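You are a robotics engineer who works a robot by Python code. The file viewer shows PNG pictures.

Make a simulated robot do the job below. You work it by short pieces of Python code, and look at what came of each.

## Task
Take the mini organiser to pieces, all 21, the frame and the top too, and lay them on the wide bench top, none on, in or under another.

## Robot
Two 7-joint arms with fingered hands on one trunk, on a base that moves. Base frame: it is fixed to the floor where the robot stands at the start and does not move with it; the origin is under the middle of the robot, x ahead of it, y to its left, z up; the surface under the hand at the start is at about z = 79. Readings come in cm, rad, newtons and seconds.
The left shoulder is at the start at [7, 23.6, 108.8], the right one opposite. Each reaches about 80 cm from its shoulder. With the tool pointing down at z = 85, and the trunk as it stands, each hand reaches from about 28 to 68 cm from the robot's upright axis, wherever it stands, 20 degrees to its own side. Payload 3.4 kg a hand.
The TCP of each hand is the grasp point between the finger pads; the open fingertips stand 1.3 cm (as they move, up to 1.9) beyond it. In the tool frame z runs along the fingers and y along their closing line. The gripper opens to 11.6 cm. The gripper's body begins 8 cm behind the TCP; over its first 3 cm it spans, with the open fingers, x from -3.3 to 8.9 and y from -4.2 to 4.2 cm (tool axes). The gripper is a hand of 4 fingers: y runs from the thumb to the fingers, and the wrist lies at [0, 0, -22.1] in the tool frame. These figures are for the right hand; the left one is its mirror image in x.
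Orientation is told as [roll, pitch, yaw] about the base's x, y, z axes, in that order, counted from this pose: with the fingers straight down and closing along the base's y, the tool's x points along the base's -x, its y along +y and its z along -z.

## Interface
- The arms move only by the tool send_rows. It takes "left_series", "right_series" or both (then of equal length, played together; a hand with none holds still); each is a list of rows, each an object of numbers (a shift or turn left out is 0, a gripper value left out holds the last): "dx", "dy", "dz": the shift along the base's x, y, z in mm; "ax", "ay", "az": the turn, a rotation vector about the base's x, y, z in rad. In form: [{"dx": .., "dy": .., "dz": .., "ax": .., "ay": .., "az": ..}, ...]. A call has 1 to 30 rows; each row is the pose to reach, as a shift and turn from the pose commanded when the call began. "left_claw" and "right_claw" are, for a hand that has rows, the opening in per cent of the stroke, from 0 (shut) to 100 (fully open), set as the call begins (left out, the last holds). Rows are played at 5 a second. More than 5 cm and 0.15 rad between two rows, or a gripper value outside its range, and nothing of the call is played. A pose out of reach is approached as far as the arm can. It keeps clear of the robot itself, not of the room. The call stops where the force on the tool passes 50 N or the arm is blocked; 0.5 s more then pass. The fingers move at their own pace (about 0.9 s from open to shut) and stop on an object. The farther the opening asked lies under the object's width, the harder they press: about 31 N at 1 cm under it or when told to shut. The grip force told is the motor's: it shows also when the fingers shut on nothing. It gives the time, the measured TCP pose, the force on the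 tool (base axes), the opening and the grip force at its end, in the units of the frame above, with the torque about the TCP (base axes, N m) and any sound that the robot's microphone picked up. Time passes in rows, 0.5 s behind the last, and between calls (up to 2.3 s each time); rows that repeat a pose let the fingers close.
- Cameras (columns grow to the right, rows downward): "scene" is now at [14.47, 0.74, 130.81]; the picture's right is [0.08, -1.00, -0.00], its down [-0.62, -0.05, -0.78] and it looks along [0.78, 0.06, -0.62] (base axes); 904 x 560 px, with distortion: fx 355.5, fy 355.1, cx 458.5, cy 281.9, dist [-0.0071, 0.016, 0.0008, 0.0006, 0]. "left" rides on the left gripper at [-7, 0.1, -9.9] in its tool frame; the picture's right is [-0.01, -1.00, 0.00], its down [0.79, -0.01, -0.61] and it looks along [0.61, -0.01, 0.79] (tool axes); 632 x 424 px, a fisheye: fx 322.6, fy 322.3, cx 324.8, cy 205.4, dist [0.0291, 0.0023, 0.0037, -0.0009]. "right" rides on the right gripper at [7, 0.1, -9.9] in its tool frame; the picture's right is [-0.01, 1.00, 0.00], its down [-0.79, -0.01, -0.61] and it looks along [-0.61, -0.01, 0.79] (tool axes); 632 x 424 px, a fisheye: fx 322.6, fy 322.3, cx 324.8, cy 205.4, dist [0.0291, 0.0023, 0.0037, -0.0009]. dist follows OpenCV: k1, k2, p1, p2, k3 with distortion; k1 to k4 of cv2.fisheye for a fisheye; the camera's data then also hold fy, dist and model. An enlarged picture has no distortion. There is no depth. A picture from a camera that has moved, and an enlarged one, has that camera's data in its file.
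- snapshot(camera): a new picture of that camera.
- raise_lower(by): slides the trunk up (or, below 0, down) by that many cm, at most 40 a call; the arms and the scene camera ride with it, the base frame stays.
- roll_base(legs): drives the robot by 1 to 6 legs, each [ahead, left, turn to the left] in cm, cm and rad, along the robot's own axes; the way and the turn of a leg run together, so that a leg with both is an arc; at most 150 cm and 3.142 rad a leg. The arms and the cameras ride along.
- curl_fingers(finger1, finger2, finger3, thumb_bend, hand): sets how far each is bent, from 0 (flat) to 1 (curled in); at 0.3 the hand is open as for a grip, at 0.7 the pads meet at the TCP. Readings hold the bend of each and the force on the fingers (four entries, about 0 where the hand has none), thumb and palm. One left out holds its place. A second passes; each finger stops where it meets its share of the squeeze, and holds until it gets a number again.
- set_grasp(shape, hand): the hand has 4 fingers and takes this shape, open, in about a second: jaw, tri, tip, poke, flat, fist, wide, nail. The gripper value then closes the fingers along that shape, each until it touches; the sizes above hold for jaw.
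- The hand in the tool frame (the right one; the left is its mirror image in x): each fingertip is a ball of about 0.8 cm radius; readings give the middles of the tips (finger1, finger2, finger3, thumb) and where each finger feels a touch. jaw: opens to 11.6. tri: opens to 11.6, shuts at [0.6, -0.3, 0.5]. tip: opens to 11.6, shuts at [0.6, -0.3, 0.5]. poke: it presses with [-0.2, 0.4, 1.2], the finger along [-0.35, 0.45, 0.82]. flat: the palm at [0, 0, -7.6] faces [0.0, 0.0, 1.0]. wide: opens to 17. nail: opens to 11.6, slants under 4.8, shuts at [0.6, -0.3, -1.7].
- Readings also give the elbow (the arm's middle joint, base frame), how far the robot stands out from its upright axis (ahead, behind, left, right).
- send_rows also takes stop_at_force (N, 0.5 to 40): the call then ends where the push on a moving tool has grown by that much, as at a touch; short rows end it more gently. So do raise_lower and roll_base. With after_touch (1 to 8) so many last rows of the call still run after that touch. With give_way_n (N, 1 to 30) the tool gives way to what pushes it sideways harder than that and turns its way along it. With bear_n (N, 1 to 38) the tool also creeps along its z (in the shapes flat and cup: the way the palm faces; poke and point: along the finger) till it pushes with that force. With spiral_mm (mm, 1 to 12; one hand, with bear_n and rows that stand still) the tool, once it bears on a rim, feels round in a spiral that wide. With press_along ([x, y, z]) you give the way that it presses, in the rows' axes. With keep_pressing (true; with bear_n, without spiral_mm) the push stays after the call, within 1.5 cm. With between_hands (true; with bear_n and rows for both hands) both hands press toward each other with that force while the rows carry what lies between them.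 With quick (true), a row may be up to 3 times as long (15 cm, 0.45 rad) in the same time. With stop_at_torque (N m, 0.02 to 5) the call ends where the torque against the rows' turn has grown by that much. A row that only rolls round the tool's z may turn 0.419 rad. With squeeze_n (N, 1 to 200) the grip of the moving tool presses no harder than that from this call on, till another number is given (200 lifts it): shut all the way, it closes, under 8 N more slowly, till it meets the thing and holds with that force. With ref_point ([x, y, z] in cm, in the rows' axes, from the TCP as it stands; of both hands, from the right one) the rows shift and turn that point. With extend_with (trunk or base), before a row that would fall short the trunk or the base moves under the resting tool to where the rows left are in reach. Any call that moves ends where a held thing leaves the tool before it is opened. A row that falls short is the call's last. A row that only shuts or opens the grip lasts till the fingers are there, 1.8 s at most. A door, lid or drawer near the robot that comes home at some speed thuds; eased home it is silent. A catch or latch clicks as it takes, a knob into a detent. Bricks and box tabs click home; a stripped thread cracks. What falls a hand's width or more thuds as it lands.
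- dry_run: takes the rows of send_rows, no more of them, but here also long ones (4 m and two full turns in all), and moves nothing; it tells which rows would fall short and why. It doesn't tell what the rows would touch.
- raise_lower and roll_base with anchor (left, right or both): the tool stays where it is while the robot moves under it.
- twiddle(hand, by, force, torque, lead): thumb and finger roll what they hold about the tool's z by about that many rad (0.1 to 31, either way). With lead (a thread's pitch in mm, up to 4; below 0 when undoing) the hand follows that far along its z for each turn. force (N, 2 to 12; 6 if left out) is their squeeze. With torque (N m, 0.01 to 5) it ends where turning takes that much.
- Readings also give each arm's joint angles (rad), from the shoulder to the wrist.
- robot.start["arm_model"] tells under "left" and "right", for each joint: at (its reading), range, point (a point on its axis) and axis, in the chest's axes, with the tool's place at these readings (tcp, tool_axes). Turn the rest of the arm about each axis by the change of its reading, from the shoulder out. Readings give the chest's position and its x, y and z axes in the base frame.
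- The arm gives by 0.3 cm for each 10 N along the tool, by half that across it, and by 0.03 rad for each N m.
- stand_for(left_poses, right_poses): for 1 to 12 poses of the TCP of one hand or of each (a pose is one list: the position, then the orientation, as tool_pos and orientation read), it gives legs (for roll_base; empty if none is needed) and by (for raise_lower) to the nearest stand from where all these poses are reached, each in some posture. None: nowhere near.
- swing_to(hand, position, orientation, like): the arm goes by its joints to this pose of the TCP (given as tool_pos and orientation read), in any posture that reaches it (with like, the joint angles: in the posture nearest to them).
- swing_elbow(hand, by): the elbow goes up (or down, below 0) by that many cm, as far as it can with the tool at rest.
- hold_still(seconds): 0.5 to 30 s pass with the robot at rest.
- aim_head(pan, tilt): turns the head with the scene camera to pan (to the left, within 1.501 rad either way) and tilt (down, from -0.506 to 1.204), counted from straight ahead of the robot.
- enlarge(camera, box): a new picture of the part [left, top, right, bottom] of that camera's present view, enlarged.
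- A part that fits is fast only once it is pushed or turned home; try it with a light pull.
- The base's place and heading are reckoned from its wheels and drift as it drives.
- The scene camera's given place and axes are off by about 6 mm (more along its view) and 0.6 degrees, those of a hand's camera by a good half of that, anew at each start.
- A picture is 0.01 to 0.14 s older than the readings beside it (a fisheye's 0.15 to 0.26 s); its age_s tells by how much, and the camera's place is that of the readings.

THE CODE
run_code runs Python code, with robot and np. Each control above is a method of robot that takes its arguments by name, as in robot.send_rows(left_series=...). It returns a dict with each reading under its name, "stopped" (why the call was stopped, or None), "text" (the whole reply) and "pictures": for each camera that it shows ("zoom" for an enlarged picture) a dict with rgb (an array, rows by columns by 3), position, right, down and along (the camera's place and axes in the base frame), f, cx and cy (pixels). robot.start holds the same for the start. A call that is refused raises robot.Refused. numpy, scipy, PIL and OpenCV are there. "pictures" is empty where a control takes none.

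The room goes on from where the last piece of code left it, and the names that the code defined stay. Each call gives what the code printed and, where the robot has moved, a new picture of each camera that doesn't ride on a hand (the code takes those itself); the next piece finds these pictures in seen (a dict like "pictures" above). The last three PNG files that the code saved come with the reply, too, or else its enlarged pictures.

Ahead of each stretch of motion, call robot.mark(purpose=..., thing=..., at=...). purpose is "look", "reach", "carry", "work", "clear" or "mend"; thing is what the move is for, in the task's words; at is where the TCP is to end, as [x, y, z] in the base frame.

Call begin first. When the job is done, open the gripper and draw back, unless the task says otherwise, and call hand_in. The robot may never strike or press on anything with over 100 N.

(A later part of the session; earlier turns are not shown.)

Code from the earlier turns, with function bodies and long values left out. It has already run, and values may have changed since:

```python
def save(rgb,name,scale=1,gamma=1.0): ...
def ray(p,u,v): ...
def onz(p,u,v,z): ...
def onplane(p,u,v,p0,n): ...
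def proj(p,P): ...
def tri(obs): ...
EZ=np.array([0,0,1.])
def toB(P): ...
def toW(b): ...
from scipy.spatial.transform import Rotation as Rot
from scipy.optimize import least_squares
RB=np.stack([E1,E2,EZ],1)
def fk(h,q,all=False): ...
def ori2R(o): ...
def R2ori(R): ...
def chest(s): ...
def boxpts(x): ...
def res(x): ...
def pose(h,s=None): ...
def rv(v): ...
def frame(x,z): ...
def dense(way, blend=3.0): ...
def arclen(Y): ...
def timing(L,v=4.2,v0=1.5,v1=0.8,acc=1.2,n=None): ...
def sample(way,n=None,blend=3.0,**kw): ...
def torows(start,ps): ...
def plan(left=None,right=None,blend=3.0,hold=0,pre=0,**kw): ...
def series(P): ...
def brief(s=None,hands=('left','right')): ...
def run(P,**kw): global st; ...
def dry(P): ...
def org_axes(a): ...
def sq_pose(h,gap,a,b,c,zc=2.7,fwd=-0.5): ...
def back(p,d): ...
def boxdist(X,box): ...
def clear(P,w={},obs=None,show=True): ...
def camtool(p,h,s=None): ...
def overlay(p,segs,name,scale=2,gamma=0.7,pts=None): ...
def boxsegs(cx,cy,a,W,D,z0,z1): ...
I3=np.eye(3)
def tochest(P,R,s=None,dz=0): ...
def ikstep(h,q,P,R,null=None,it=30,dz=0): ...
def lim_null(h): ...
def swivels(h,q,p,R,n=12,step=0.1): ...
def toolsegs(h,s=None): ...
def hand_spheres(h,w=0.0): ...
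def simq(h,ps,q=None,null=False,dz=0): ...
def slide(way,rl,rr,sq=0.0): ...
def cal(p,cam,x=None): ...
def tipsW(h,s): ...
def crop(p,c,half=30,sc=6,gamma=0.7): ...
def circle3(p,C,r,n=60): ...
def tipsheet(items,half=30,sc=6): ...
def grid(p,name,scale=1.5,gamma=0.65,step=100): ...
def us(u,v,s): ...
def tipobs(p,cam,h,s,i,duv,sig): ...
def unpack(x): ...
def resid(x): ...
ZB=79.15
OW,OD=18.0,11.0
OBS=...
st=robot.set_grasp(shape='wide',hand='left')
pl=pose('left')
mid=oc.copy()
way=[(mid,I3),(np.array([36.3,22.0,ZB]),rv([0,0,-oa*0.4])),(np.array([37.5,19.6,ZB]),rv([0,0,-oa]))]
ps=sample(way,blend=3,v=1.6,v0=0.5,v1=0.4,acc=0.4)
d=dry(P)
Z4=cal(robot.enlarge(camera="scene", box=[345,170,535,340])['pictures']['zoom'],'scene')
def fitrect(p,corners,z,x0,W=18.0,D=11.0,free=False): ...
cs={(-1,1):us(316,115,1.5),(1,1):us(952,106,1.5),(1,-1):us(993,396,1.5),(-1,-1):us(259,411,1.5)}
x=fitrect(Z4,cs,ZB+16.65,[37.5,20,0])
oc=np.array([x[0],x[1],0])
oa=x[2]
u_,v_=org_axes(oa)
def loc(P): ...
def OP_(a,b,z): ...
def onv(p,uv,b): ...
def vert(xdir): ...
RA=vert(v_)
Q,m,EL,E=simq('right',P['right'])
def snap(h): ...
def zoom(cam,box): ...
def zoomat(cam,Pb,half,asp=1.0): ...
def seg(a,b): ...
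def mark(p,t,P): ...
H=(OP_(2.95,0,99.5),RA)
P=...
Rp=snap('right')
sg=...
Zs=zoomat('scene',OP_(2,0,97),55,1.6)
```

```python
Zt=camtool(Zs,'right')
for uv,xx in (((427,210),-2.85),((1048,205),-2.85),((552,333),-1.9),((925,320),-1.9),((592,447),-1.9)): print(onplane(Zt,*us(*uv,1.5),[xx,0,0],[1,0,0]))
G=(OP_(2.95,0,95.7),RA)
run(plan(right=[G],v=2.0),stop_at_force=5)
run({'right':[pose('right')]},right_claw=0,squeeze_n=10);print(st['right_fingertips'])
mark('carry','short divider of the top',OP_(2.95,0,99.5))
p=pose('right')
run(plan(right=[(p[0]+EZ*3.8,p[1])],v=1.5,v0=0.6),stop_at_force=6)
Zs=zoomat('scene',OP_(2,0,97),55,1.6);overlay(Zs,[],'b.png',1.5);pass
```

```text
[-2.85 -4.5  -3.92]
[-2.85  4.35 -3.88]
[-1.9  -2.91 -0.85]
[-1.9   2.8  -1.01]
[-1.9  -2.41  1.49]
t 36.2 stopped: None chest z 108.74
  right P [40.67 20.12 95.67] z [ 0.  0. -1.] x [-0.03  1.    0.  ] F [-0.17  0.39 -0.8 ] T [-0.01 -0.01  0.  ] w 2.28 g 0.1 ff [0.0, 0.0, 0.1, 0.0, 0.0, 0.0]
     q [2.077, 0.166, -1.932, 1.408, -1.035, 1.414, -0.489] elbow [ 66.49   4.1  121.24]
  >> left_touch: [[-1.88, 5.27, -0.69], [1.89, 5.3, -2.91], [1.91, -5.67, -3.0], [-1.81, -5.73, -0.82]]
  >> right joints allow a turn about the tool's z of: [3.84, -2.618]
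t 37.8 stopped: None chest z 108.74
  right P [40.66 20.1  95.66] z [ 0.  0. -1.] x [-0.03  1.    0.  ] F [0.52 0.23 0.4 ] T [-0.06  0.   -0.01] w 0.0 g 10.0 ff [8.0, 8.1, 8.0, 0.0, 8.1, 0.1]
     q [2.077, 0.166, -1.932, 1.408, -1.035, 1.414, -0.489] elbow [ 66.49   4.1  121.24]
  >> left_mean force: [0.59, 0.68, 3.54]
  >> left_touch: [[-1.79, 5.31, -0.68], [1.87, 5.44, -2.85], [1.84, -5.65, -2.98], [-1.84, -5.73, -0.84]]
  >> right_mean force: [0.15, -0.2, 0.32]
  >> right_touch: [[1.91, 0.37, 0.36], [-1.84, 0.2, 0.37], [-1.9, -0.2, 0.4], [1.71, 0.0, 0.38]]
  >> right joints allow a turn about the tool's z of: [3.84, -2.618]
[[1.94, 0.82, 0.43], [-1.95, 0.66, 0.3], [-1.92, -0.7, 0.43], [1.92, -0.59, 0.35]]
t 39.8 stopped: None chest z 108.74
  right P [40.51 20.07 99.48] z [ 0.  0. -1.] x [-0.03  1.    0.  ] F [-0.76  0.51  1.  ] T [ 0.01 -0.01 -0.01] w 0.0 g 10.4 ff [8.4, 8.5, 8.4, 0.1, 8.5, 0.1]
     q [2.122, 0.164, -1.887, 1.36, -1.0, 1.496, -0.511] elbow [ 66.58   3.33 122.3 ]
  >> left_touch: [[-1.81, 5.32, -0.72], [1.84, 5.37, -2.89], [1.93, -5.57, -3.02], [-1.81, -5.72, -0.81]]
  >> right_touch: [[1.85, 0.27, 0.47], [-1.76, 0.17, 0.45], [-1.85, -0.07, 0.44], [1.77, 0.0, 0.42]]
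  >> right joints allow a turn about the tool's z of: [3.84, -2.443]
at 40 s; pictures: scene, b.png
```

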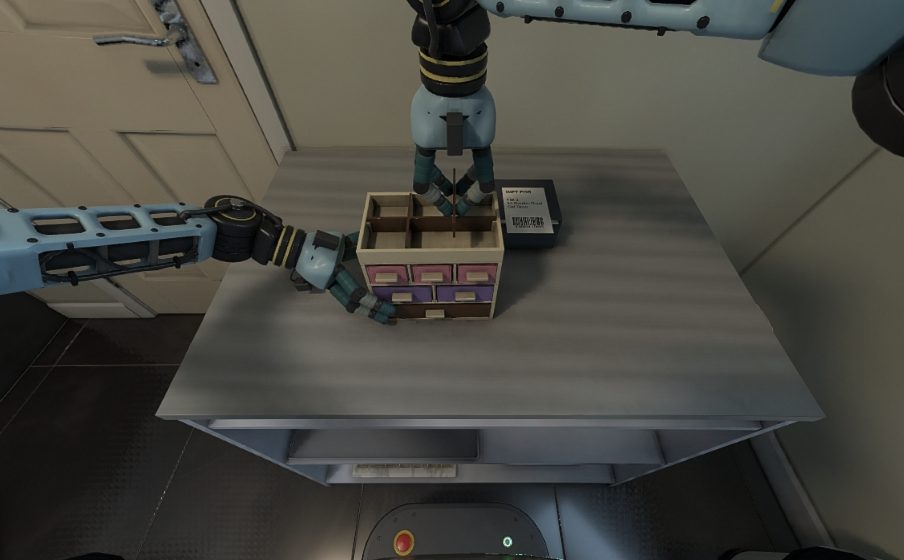

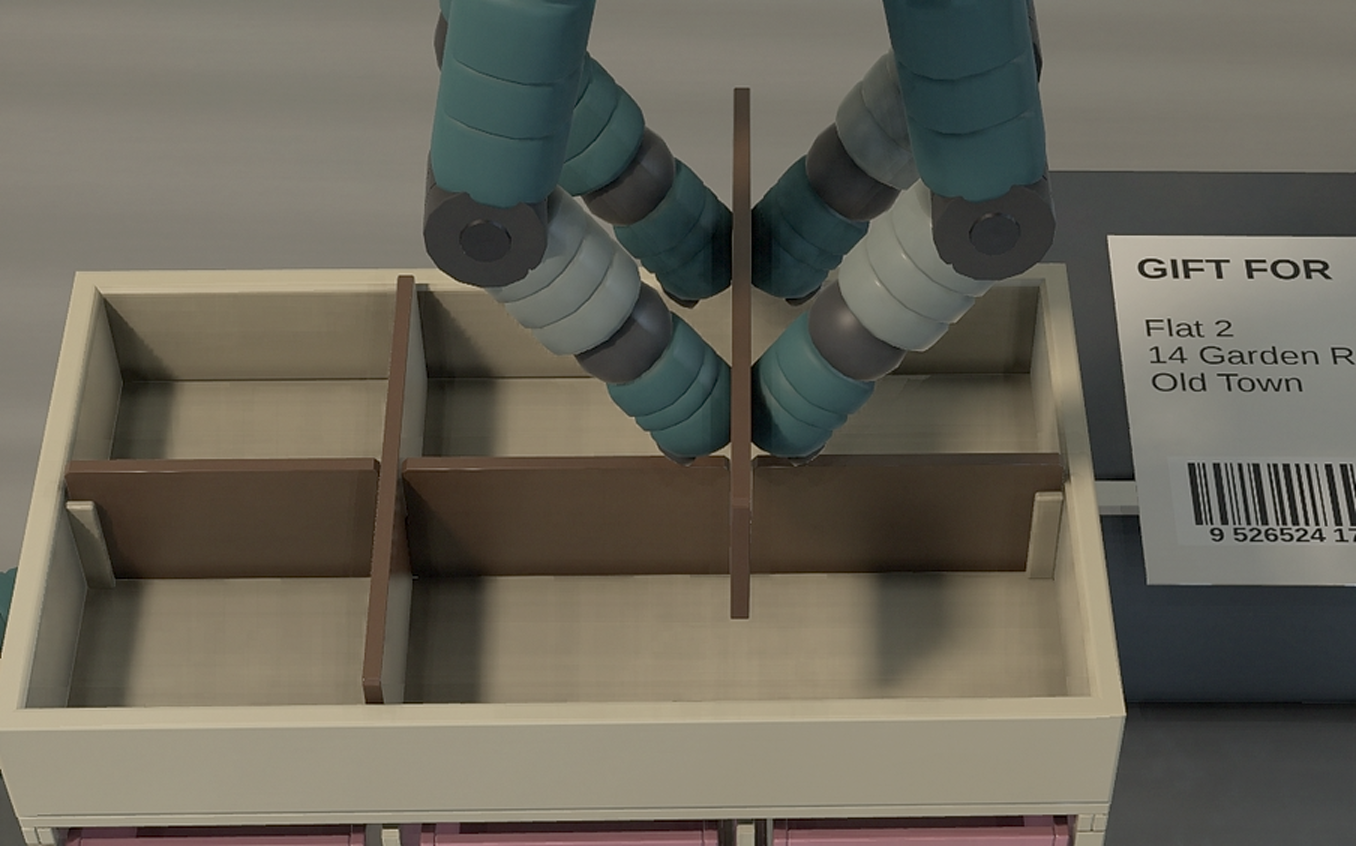

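```python
def _hs(h,w=0.0):
    s=1 if h=='right' else -1;S=[];f=min(w,11.6)/11.6
    for x in (-1.9,1.9):
        for sy in (-1,1):
            tip=np.array([x,sy*(0.8+w/2),0.5]);base=np.array([x,sy*2.55,-8.0])
            kn=np.array([x,sy*(3.75+2.6*f**0.85),-3.7-0.5*f])
            for t in np.linspace(0,1,7): S.append([*(tip*(1-t)+kn*t),0.8+0.28*t])
            for t in np.linspace(0.2,1,5): S.append([*(kn*(1-t)+base*t),1.1])
            S.append([x,sy*(1.25+w/2),1.15,0.3])
    for x in (-1.3,1.3):
        for y in (-2.2,0,2.2):
            for z in (-9.7,-12): S.append([x,y,z,2.0])
    S.append([s*6.9,0,-10,2.2]);S.append([s*4.5,0,-11,2.0])
    for z in (-15,-18,-22): S.append([0,0,z,4.2])
    return np.array(S)
def heldclear(ps,lo,hi,obs=None,skip=0):
    obs=obs or OBS;g=np.array(np.meshgrid(*[np.linspace(a,b,max(2,int((b-a)/1.0)+1)) for a,b in zip(lo,hi)])).reshape(3,-1).T;out={}
    fine=[]
    for (a,Ra),(b,Rb) in zip(ps[:-1],ps[1:]): fine+=[(a,Ra),((a+b)/2,rv(0.5*Rot.from_matrix(Rb@Ra.T).as_rotvec())@Ra)]
    fine.append(ps[-1]);fine=fine[2*skip:]
    for n,b in obs.items():
        ds=[boxdist(g@R.T+p,b).min() for p,R in fine];i=int(np.argmin(ds))
        if ds[i]<5: out[n]=(round(float(ds[i]),2),i/2+skip)
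    print('held clear',out);return out
X1=np.array([1.,0,0]);Y1=np.array([0,1.,0])
def lay_pose(edge,lean,Rv,th,ext):
    lean=np.array(lean,float);lean/=np.linalg.norm(lean);R=rv(np.cross(EZ,lean)*th)@Rv
    hgt=max(ext*np.cos(th)+0.15*np.sin(th)+0.25,1.4*np.cos(th)+1.85*np.sin(th)+0.08)
    P=np.array([edge[0],edge[1],0.])+lean*ext*np.sin(th);P[2]=ZB+hgt
    return P,R
def mixR(Ra,Rb,t): return rv(t*Rot.from_matrix(Rb@Ra.T).as_rotvec())@Ra
LP=lay_pose((86.5,7.5),-X1,vert(Y1),np.radians(40),2.05);print(LP)
p=pose('right')
P=plan(right=[(p[0]+np.array([10,-3,1.5]),mixR(p[1],LP[1],0.15)),(LP[0]+np.array([-3,0,7]),LP[1]),LP],blend=4,v1=0.5)
clear(P,{'right':0});heldclear(P['right'],(-5,-0.15,-0.5),(5,0.15,2.05));d=dry(P)
Q,m,EL,E=simq('right',P['right']);print(Q[-1],m.min(0))
```

```text
(array([85.18,  7.5 , 81.49]), array([[ 0.  ,  0.77,  0.64],
       [ 1.  ,  0.  ,  0.  ],
       [ 0.  ,  0.64, -0.77]]))
clear {'right:bench': (0.36, 15), 'right:org': (2.19, 0), 'hands': (15.7, 0)}
held clear {'bench': (0.67, 15.0), 'org': (1.61, 0.0)}
DRY 16 rows: every row is in reach
right fingertips at the last pose, as now bent (base frame): [[80.6, -63.3, 81.7], [77.0, -64.7, 81.6], [76.6, -63.7, 80.7], [80.2, -62.3, 80.8]]
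[ 2.31  1.21 -2.76  2.24 -2.08  1.62 -0.56] [ 0.53  0.61 -0.19  0.2   0.78  0.25  2.43]
at 40 s; pictures: scene
```

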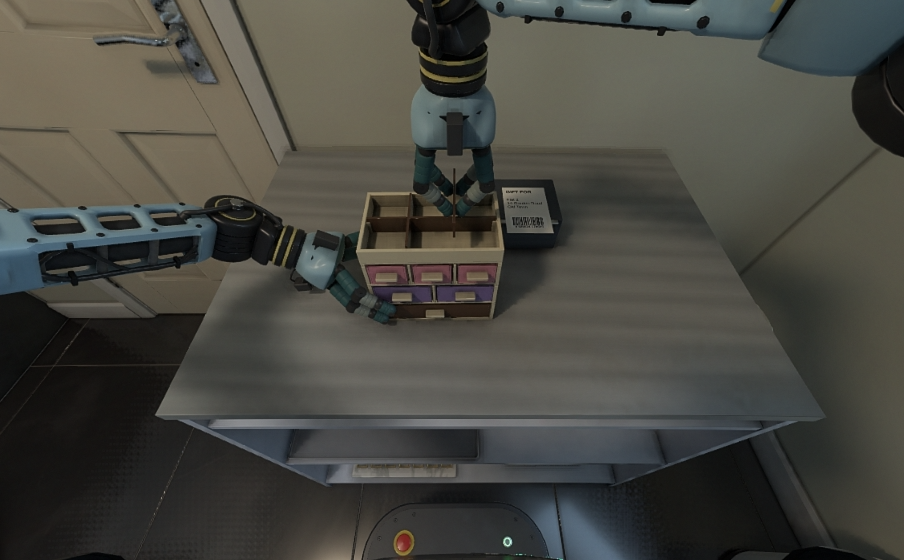

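```python
mark('carry','short divider of the top',LP[0])
run(P)
Zs=zoomat('scene',LP[0],45,1.6);overlay(Zs,[],'b.png',1.2)
overlay(snap('right'),[],'a.png',1.6);pass
```

```text
t 43.6 stopped: None chest z 108.37
  right P [85.26  7.55 81.61] z [ 0.64  0.   -0.77] x [-0.  1.  0.] F [-0.54 -0.   -0.3 ] T [0. 0. 0.] w 0.02 g 9.9 ff [8.3, 9.8, 9.6, 0.0, 8.5, 0.0]
     q [1.923, 1.395, -2.293, 2.253, -2.201, 1.784, -0.674] elbow [ 91.14 -13.33 109.01]
  >> left_touch: [[-1.8, 5.34, -0.65], [1.89, 5.38, -2.83], [1.89, -5.55, -2.97], [-1.71, -5.71, -0.79]]
  >> right_touch: [[1.92, 0.32, 0.43], [-1.76, 0.19, 0.36], [-1.86, -0.27, 0.39], [1.83, 0.01, 0.36]]
  >> right joints allow a turn about the tool's z of: [3.665, -2.269]
at 44 s; pictures: scene, b.png, a.png
```

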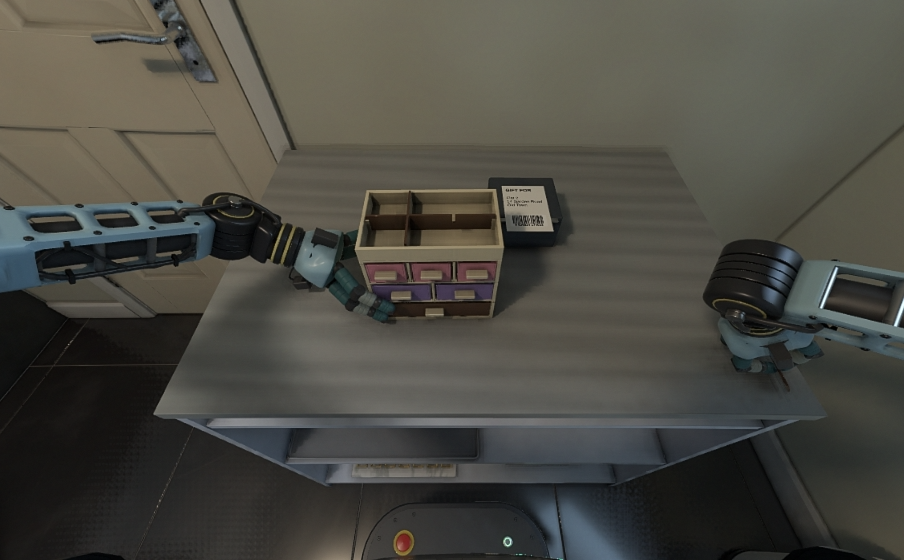

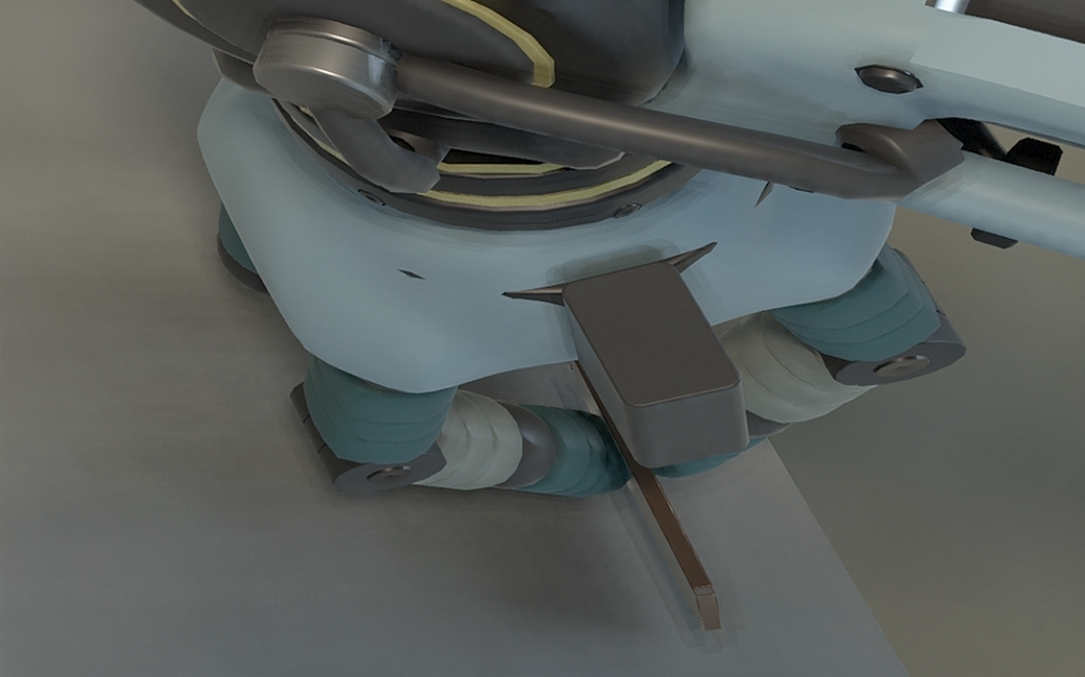

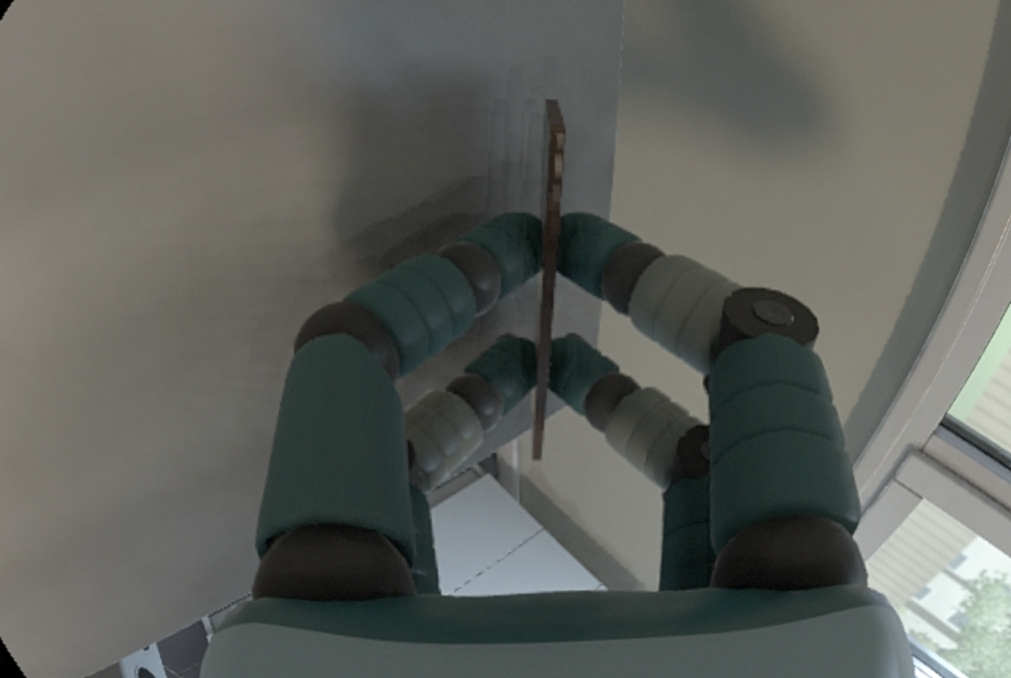

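```python
p=pose('right')
run(plan(right=[(p[0]-EZ*0.9,p[1])],v=0.2,v0=0.2,v1=0.2),stop_at_force=1.5)
p=pose('right');print('touch height',p[0][2]-ZB)
overlay(snap('right'),[],'a.png',1.6);pass
```

```text
t 46.2 stopped: stopped in row 5 (right hand): the force on the tool changed by as much as was asked; the commanded pose now lies on the row's line, as far along as the tool got chest z 108.36
  right P [85.22  7.4  80.56] z [ 0.64  0.   -0.77] x [-0.  1. -0.] F [0.22 0.56 1.8 ] T [-0.05  0.01  0.03] w 0.0 g 10.3 ff [7.7, 10.3, 8.4, 0.0, 8.1, 0.0]
     q [1.894, 1.37, -2.304, 2.243, -2.215, 1.766, -0.644] elbow [ 90.97 -12.42 108.96]
  >> left_touch: [[-1.82, 5.28, -0.69], [1.93, 5.42, -2.89], [1.86, -5.63, -3.02], [-1.81, -5.72, -0.83]]
  >> right_touch: [[1.89, 0.18, 0.4], [-1.84, 0.14, 0.4], [-1.84, -0.03, 0.4], [1.87, -0.08, 0.39]]
  >> right joints allow a turn about the tool's z of: [3.665, -2.269]
  >> stopped in row 5 (right hand): the force on the tool changed by as much as was asked; the commanded pose now lies on the row's line, as far along as the tool got
touch height 1.4099999999999966
at 46 s; pictures: scene, a.png
```

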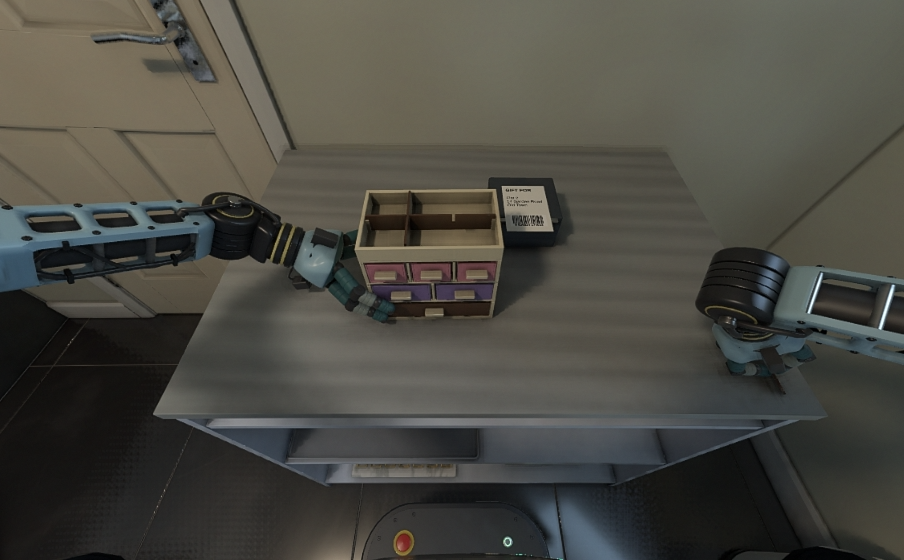

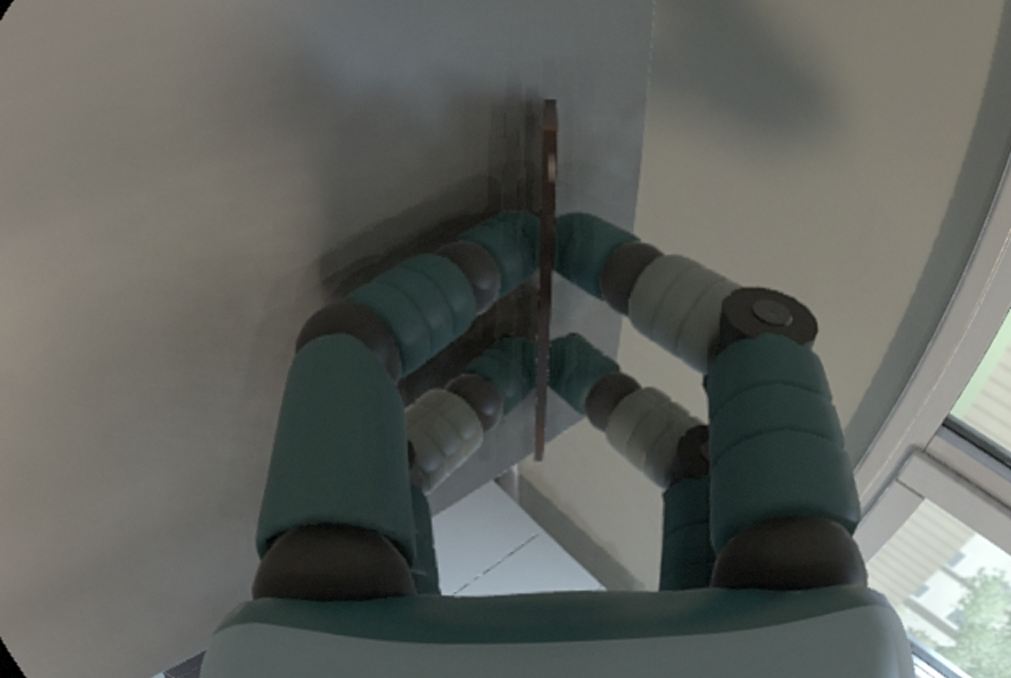

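```python
def release_flat(h,thing,claw=10):
    p=pose(h);z=p[1][:,2]
    w=[(p[0]+EZ*0.5-z*0.5,p[1]),(p[0]+EZ*1.2-z*4,p[1])]
    mark('clear',thing,w[-1][0]);return run(plan(**{h:w},v=2,v0=0.7,v1=1.5,blend=0.5),**{h+'_claw':claw})
release_flat('right','short divider of the top')
G=(OP_(-2.97,0,95.7),RA);p=pose('right')
P=plan(right=[(np.array([52,16,102]),mixR(p[1],RA,0.8)),(G[0]+EZ*5.5,RA),G],blend=2.5,v1=0.6)
clear(P,{'right':2.3});clear({'right':P['right'][:-4]},{'right':2.3});d=dry(P);print(np.array([q[0] for q in P['right'][-7:]]))
Zs=zoomat('scene',np.array([85,7.5,80]),45,1.6);overlay(Zs,[],'b.png',1.2);overlay(snap('right'),[],'a.png',1.6);pass
```

```text
t 47.4 stopped: None chest z 107.9
  right P [82.71  7.4  84.84] z [ 0.64  0.   -0.77] x [-0.  1.  0.] F [-0.3  -0.21 -0.4 ] T [ 0.   -0.02  0.02] w 1.21 g 0.0 ff [0.1, 0.1, 0.0, 0.1, 0.0, 0.0]
     q [1.955, 1.346, -2.201, 2.316, -2.086, 1.901, -0.63] elbow [ 90.92 -12.14 109.62]
  >> left_touch: [[-1.84, 5.35, -0.74], [1.91, 5.39, -2.93], [1.9, -5.61, -3.0], [-1.9, -5.75, -0.81]]
  >> right joints allow a turn about the tool's z of: [3.665, -2.443]
clear {'right:bench': (3.98, 0), 'right:org': (-1.85, 16), 'hands': (6.7, 16)}
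clear {'right:bench': (3.98, 0), 'right:org': (3.74, 12), 'hands': (12.2, 12)}
DRY 17 rows: every row is in reach
right fingertips at the last pose, as now bent (base frame): [[74.0, -12.1, 95.3], [70.5, -13.5, 95.3], [69.4, -11.0, 95.3], [72.9, -9.5, 95.2]]
[[ 45.66  17.44 101.71]
 [ 41.62  18.36 101.52]
 [ 37.96  19.2  101.35]
 [ 35.2   19.83 100.51]
 [ 34.65  19.95  98.29]
 [ 34.65  19.95  96.65]
 [ 34.65  19.95  95.7 ]]
at 47 s; pictures: scene, b.png, a.png
```

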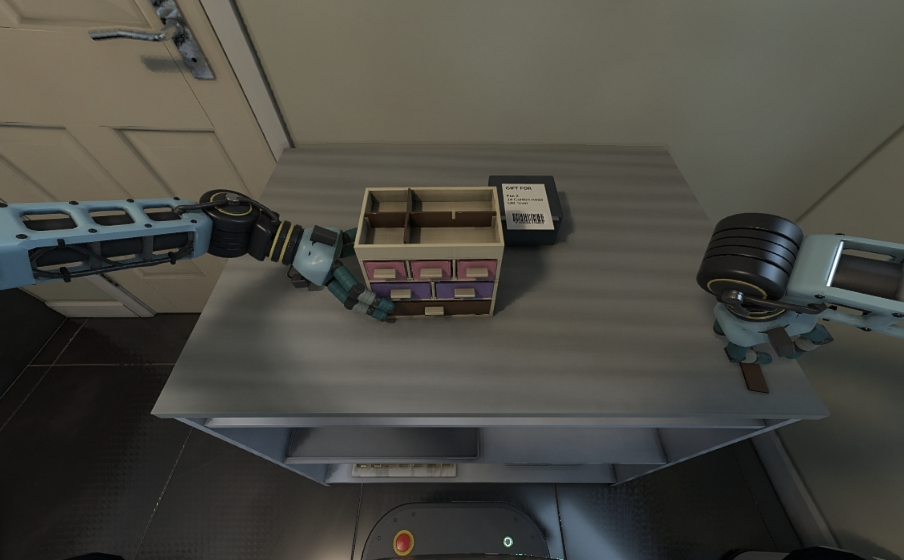

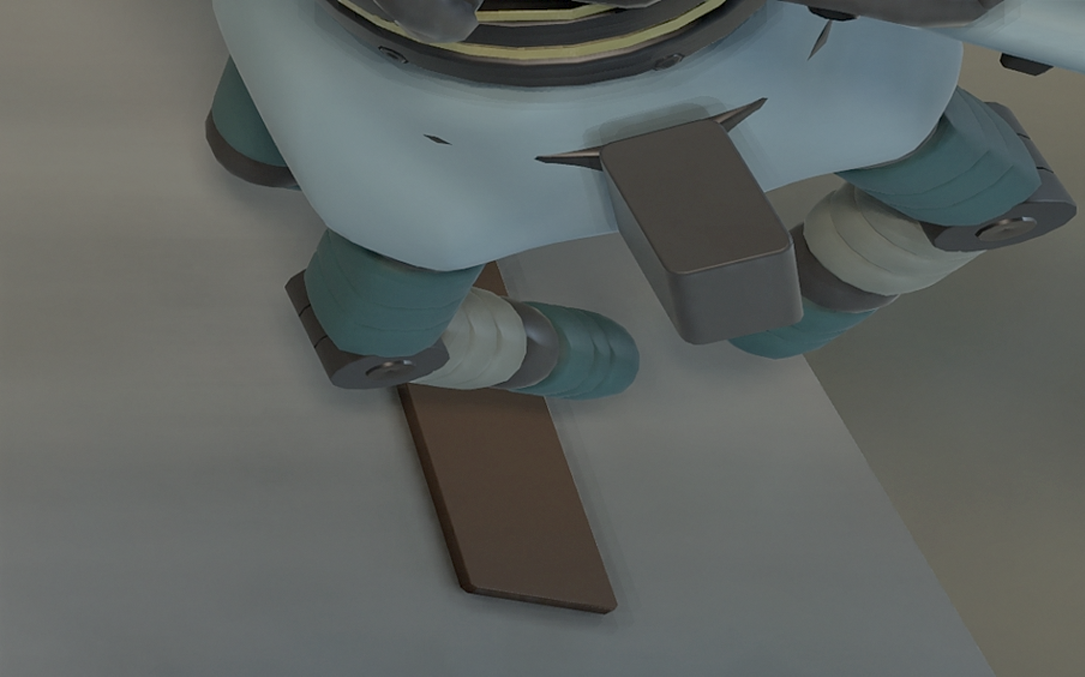

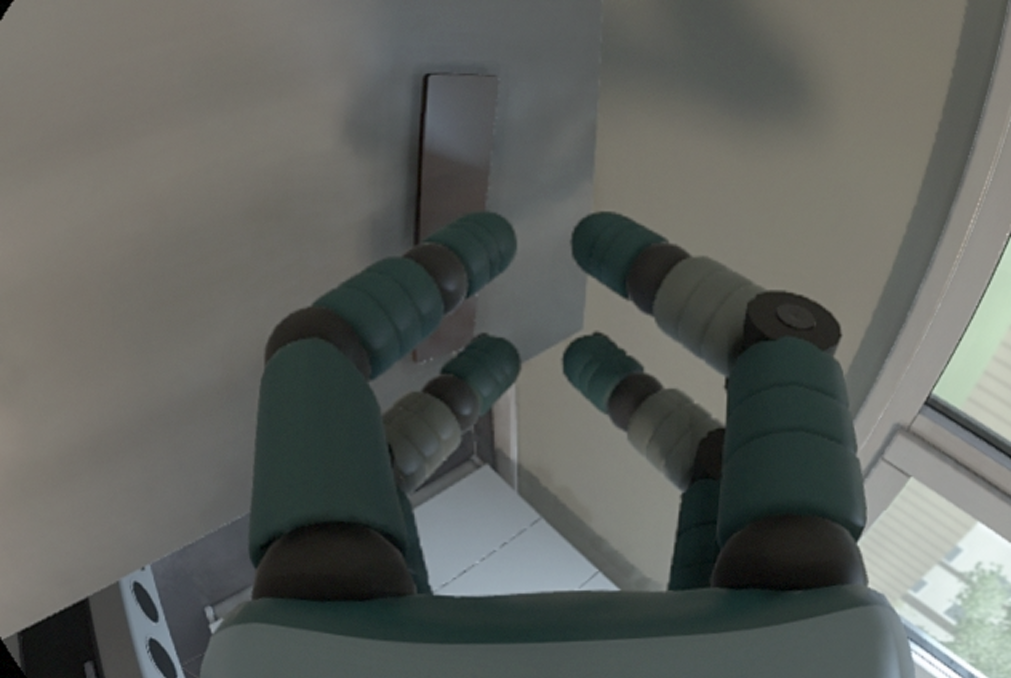

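```python
ZB=79.0;OBS['bench']=(45.5,30,0,90,61,70,ZB)
def lay_pose(edge,lean,Rv,th,ext):
    lean=np.array(lean,float);lean/=np.linalg.norm(lean);R=rv(np.cross(EZ,lean)*th)@Rv
    hgt=max(ext*np.cos(th)+0.15*np.sin(th)+0.15,0.5*np.cos(th)+1.2*np.sin(th)+0.8)
    P=np.array([edge[0],edge[1],0.])+lean*ext*np.sin(th);P[2]=ZB+hgt
    return P,R
def okdry(P):
    d=robot.dry_run(**series(P));ok='every row is in reach' in d['text']
    if not ok: print('DRY',d['text'].split('\n')[0])
    return ok
def go(P,**kw):
    assert okdry(P),'dry run failed'
    run(P,**kw);assert st['stopped'] is None and 'out of reach' not in st['text'],'stopped'
def brief(s=None,hands=('left','right')):
    s=s or st
    print('t',s['time'],'stopped:',s['stopped'], 'chest z',s['chest position'][2])
    for h in hands:
        P,R=pose(h,s)
        print(' ',h,'P',P,'z',R[:,2],'x',R[:,0],'F',RB.T@np.array(s[h+'_force']),'T',RB.T@np.array(s[h+'_torque']),'w',s[h+'_gripper_width'],'ff',s[h+'_finger forces'])
        print('     q',np.array(s[h+'_joint angles']),'elbow',toB(s[h+'_elbow']),'touch',s.get(h+'_touch'))
    known=set(robot.start.keys())|{'left_touch','right_touch','left_mean force','right_mean force'}
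    for ln in s['text'].split('\n'):
        if ln.split(':')[0] not in known and 'joints allow' not in ln: print('  >>',ln)
def shut(h,n=10): return run({h:[pose(h)]},**{h+'_claw':0},squeeze_n=n)
G=(OP_(-2.97,0,95.7),RA);p=pose('right')
P=plan(right=[(np.array([52,16,102]),mixR(p[1],RA,0.8)),(G[0]+EZ*6,RA),G],blend=2.5,v1=0.5,acc=0.9)
mark('reach','second short divider of the top',G[0]);go(P,right_claw=20)
assert np.linalg.norm(pose('right')[0]-G[0])<0.4
shut('right')
LP=lay_pose((80.8,7.5),-X1,vert(Y1),np.radians(40),2.05);print(LP[0])
p=pose('right')
P=plan(right=[(p[0]+EZ*5.5,p[1]),(p[0]+np.array([16,-4,5.5]),mixR(p[1],LP[1],0.2)),(LP[0]+np.array([-3,0,7]),LP[1]),LP],blend=2.2,v1=0.5,v0=0.6,acc=0.9)
print(np.array([q[0] for q in P['right'][:6]]));clear({'right':P['right'][3:]},{'right':0});heldclear(P['right'],(-5,-0.15,-0.5),(5,0.15,2.05),skip=3);print(okdry(P))
```

```text
t 52.4 stopped: None chest z 108.07
  right P [34.49 19.99 95.69] z [-0. -0. -1.] x [-0.02  1.   -0.  ] F [-0.37 -0.39 -0.5 ] T [ 0.02 -0.01 -0.01] w 2.39 ff [0.0, 0.0, 0.0, 0.1, 0.0, 0.1]
     q [ 1.92 -0.01 -1.71  1.18 -1.2   1.57 -0.42] elbow [ 61.75   5.37 116.85] touch None
t 54.0 stopped: None chest z 108.07
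  right P [34.49 19.98 95.69] z [-0. -0. -1.] x [-0.02  1.   -0.  ] F [ 0.6  -0.13  0.2 ] T [ 0.01 -0.01  0.01] w 0.0 ff [8.6, 8.9, 8.4, 0.0, 9.1, 0.0]
     q [ 1.92 -0.01 -1.71  1.18 -1.2   1.57 -0.42] elbow [ 61.75   5.37 116.85] touch [[1.92, 0.48, 0.43], [-1.79, 0.1, 0.44], [-1.91, -0.26, 0.38], [1.78, 0.08, 0.41]]
[79.48  7.5  80.95]
[[ 34.49  19.98  96.72]
 [ 34.49  19.98  98.63]
 [ 35.55  19.71 100.98]
 [ 39.07  18.83 101.19]
 [ 43.09  17.83 101.19]
 [ 47.11  16.82 101.19]]
clear {'right:bench': (-0.03, 15), 'right:org': (3.51, 2), 'hands': (14.0, 0)}
held clear {'bench': (0.29, 18.0), 'org': (3.03, 4.5)}
True
at 54 s; pictures: scene
```

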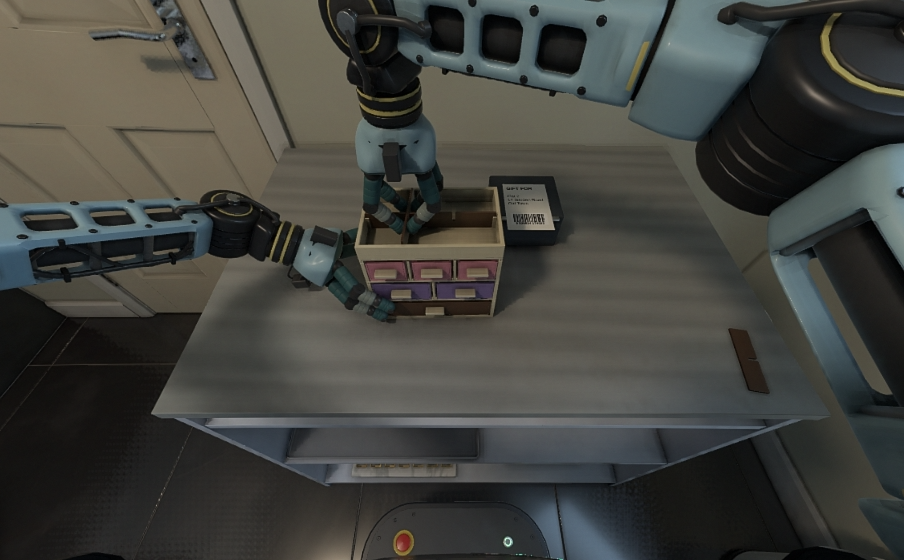

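```python
def liftpath(h,lift,way,steps=(0.2,0.55,1.0),**kw):
    p=pose(h);a=[(p[0]+EZ*lift*t,p[1]) for t in steps]
    k=dict(blend=2.5,v0=1.8,v1=0.5,acc=0.9);k.update(kw)
    return {h:a+sample([a[-1]]+way,**k)}
P=liftpath('right',3.6,[(p[0]+EZ*6,p[1]),(p[0]+np.array([16,-4,6]),mixR(p[1],LP[1],0.2)),(LP[0]+np.array([-3,0,7]),LP[1]),LP])
print(len(P['right']))
mark('carry','second short divider of the top',LP[0]);go(P)
release_flat('right','second short divider of the top')
Zs=zoomat('scene',OP_(0,0,95),55,1.6);overlay(Zs,sg,'b.png',1.5);pass
```

```text
21
t 59.6 stopped: None chest z 108.07
  right P [79.56  7.51 81.02] z [ 0.64  0.   -0.77] x [-0.01  1.   -0.  ] F [-0.95  0.05  0.2 ] T [-0.02 -0.03  0.02] w 0.0 ff [8.4, 8.7, 8.2, 0.0, 8.7, 0.1]
     q [ 1.94  1.14 -2.35  2.28 -2.04  1.78 -0.42] elbow [ 88.46  -7.32 111.25] touch [[1.88, 0.42, 0.33], [-1.77, 0.08, 0.35], [-1.87, -0.15, 0.44], [1.81, 0.18, 0.4]]
t 60.7 stopped: None chest z 108.07
  right P [76.99  7.56 85.26] z [ 0.64  0.   -0.77] x [-0.  1. -0.] F [-0.33 -0.84  0.  ] T [ 0.04 -0.01  0.  ] w 1.27 ff [0.0, 0.0, 0.0, 0.1, 0.0, 0.1]
     q [ 2.    1.09 -2.25  2.32 -1.89  1.88 -0.4 ] elbow [ 87.82  -6.52 112.46] touch None
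at 61 s; pictures: scene, b.png
```

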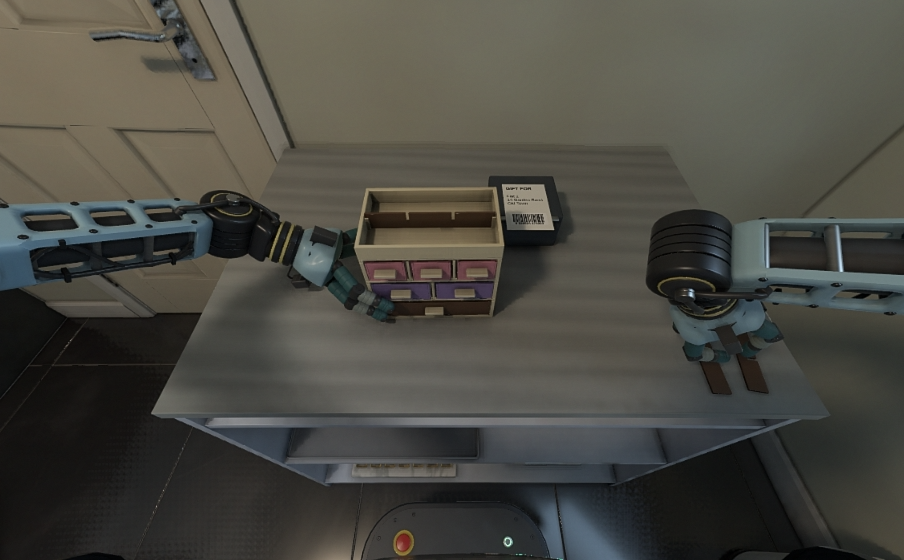

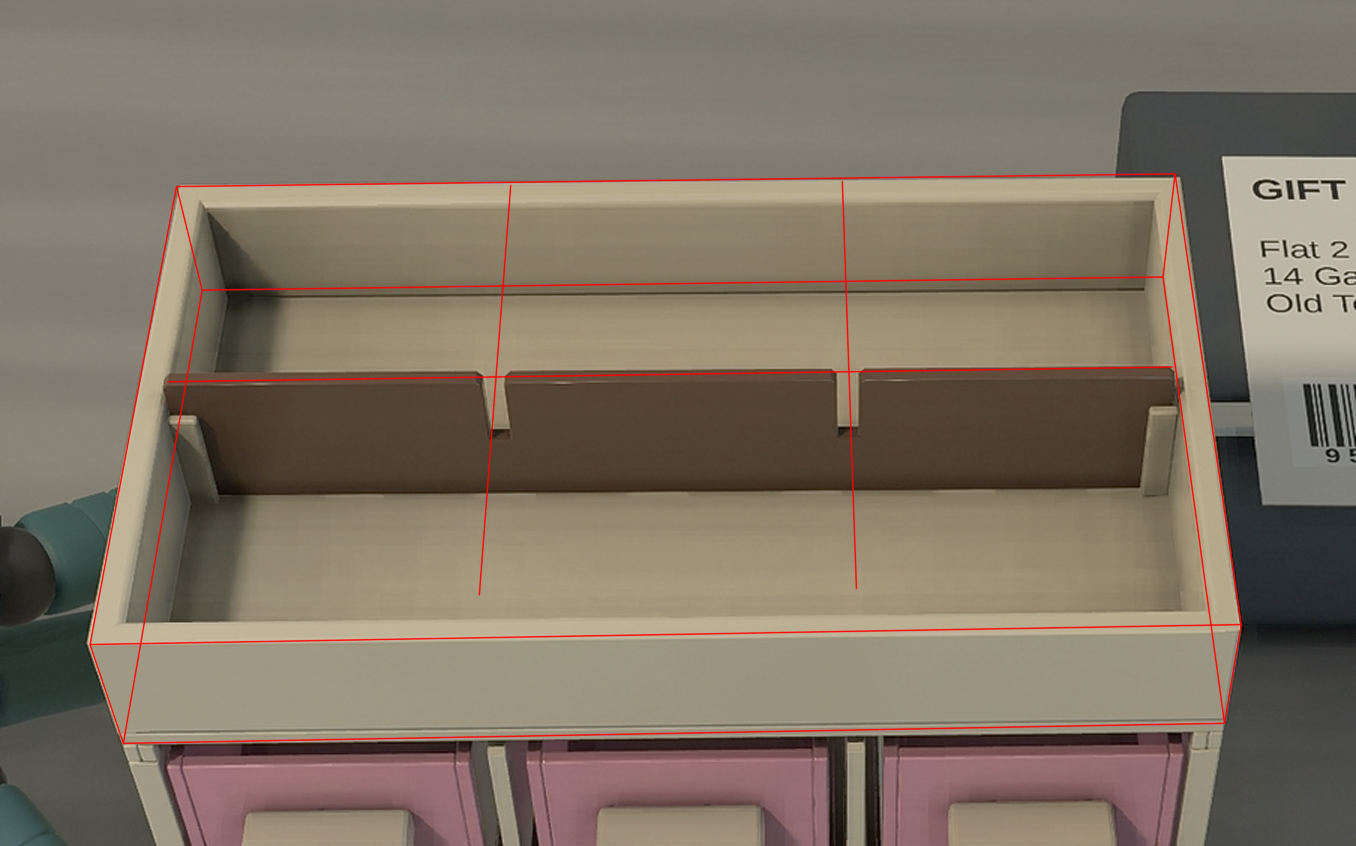

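```python
RBo=vert(u_)
G=(OP_(0,0.03,95.7),RBo);p=pose('right')
P=plan(right=[(np.array([52,17,102]),mixR(p[1],RBo,0.75)),(G[0]+EZ*6,RBo),G],blend=2.5,v1=0.5,acc=0.9)
clear({'right':P['right'][:-4]},{'right':2.3})
mark('reach','long divider of the top',G[0]);go(P,right_claw=20)
assert np.linalg.norm(pose('right')[0]-G[0])<0.4
shut('right')
mark('carry','long divider of the top',G[0]+EZ*3.6)
p=pose('right')
run({'right':[(p[0]+EZ*t,p[1]) for t in (0.5,1.2,2.2,3.4)]},stop_at_force=6)
Zs=zoomat('scene',OP_(0,0,96),55,1.6);overlay(Zs,[],'b.png',1.2)
LP=lay_pose((75,48.5),-Y1,vert(X1),np.radians(42),2.05);print(LP[0])
p=pose('right')
P=plan(right=[(p[0]+np.array([3,1,2.5]),p[1]),(np.array([60,32,100]),mixR(p[1],LP[1],0.5)),(LP[0]+np.array([0,-3,7]),LP[1]),LP],blend=3,v1=0.5,acc=0.9)
clear(P,{'right':0});heldclear(P['right'],(-8.4,-0.15,-0.5),(8.4,0.15,2.05));print(okdry(P))
```

```text
clear {'right:bench': (4.3, 0), 'right:org': (3.71, 14), 'hands': (13.0, 14)}
t 65.9 stopped: None chest z 107.76
  right P [37.67 19.92 95.64] z [ 0. -0. -1.] x [ 1.    0.02 -0.  ] F [-0.41 -0.49 -0.3 ] T [ 0.02  0.02 -0.01] w 2.48 ff [0.0, 0.0, 0.0, 0.0, 0.0, 0.0]
     q [ 2.06  0.07 -1.89  1.3  -1.02  1.46  1.09] elbow [ 64.14   4.08 120.17] touch None
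t 67.7 stopped: None chest z 107.76
  right P [37.68 19.91 95.64] z [ 0. -0. -1.] x [1.   0.02 0.  ] F [-0.35 -1.15 -0.5 ] T [ 0.01 -0.04 -0.02] w 0.12 ff [9.7, 9.1, 8.1, 0.0, 9.3, 0.1]
     q [ 2.06  0.07 -1.89  1.3  -1.02  1.46  1.09] elbow [ 64.14   4.08 120.17] touch [[1.91, 0.11, 0.43], [-1.94, 0.12, 0.45], [-1.86, -0.17, 0.42], [1.94, -0.19, 0.39]]
t 69.5 stopped: None chest z 107.76
  right P [37.62 19.95 99.  ] z [ 0. -0. -1.] x [ 1.    0.02 -0.  ] F [-0.22 -0.56  0.  ] T [ 0.02 -0.02  0.03] w 0.12 ff [9.6, 8.7, 8.7, 0.1, 9.6, 0.1]
     q [ 2.1   0.06 -1.85  1.24 -0.99  1.53  1.07] elbow [ 63.63   3.87 121.36] touch [[1.93, 0.11, 0.45], [-1.93, 0.06, 0.45], [-1.92, -0.21, 0.46], [1.88, -0.22, 0.39]]
[75.   47.13 80.97]
clear {'right:bench': (-0.02, 17), 'right:org': (2.6, 0), 'hands': (12.9, 0)}
held clear {'bench': (0.35, 17.0), 'printer': (3.98, 10.5), 'org': (2.0, 0.0)}
True
at 70 s; pictures: scene, b.png
```

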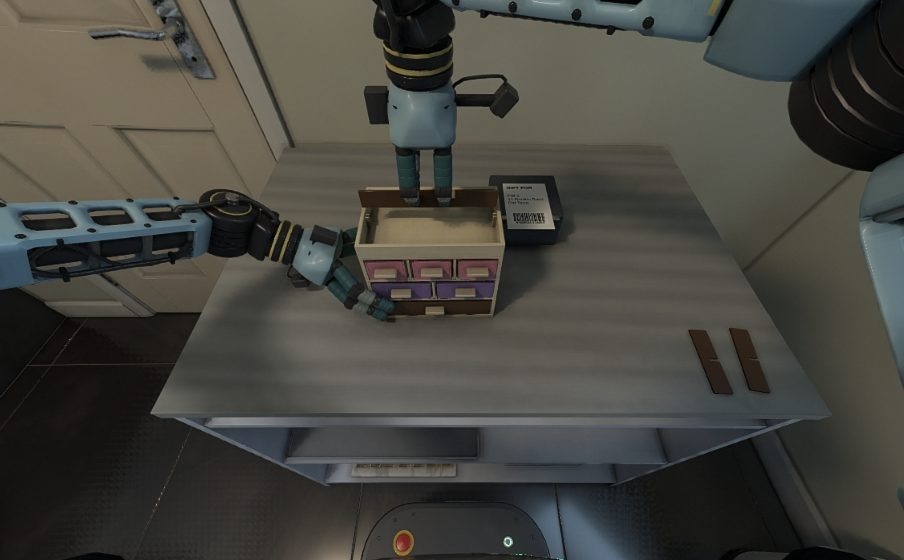

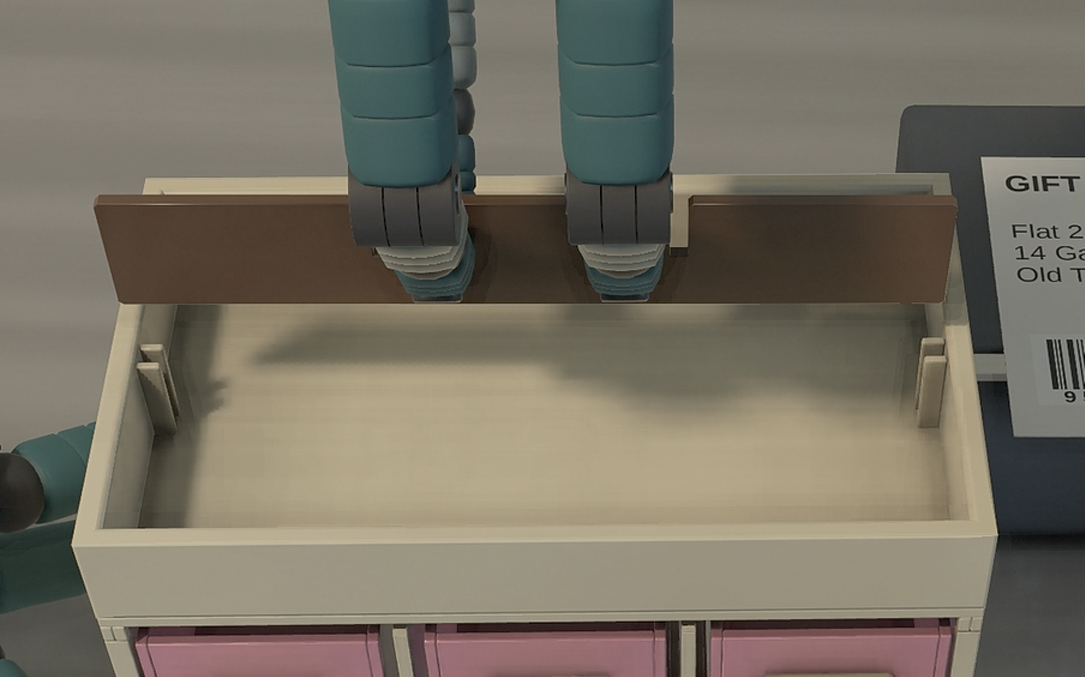

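```python
mark('carry','long divider of the top',LP[0]);go(P)
release_flat('right','long divider of the top')
overlay(snap('right'),[],'a.png',1.6)
Zs=zoomat('scene',OP_(0,0,94),55,1.6);overlay(Zs,[],'b.png',1.5);pass
```

```text
t 74.1 stopped: None chest z 108.0
  right P [75.1  47.09 81.09] z [-0.    0.67 -0.74] x [ 1.  0. -0.] F [ 0.28 -0.11  0.8 ] T [ 0.01 -0.   -0.01] w 0.13 ff [11.0, 7.3, 7.4, 0.0, 10.9, 0.1]
     q [ 1.58  0.63 -2.02  0.9  -1.56  0.53  0.41] elbow [ 78.79   3.27 107.17] touch [[1.9, 0.07, 0.4], [-1.87, 0.05, 0.38], [-1.9, -0.2, 0.45], [1.88, -0.18, 0.41]]
t 75.3 stopped: None chest z 107.95
  right P [75.02 44.51 85.17] z [-0.    0.67 -0.74] x [1. 0. 0.] F [-0.95  0.05  0.9 ] T [-0.01  0.01 -0.01] w 1.11 ff [0.0, 0.0, 0.0, 0.0, 0.1, 0.0]
     q [ 1.76  0.76 -2.12  1.17 -1.67  0.58  0.59] elbow [ 81.69   0.96 110.63] touch None
at 75 s; pictures: scene, a.png, b.png
```

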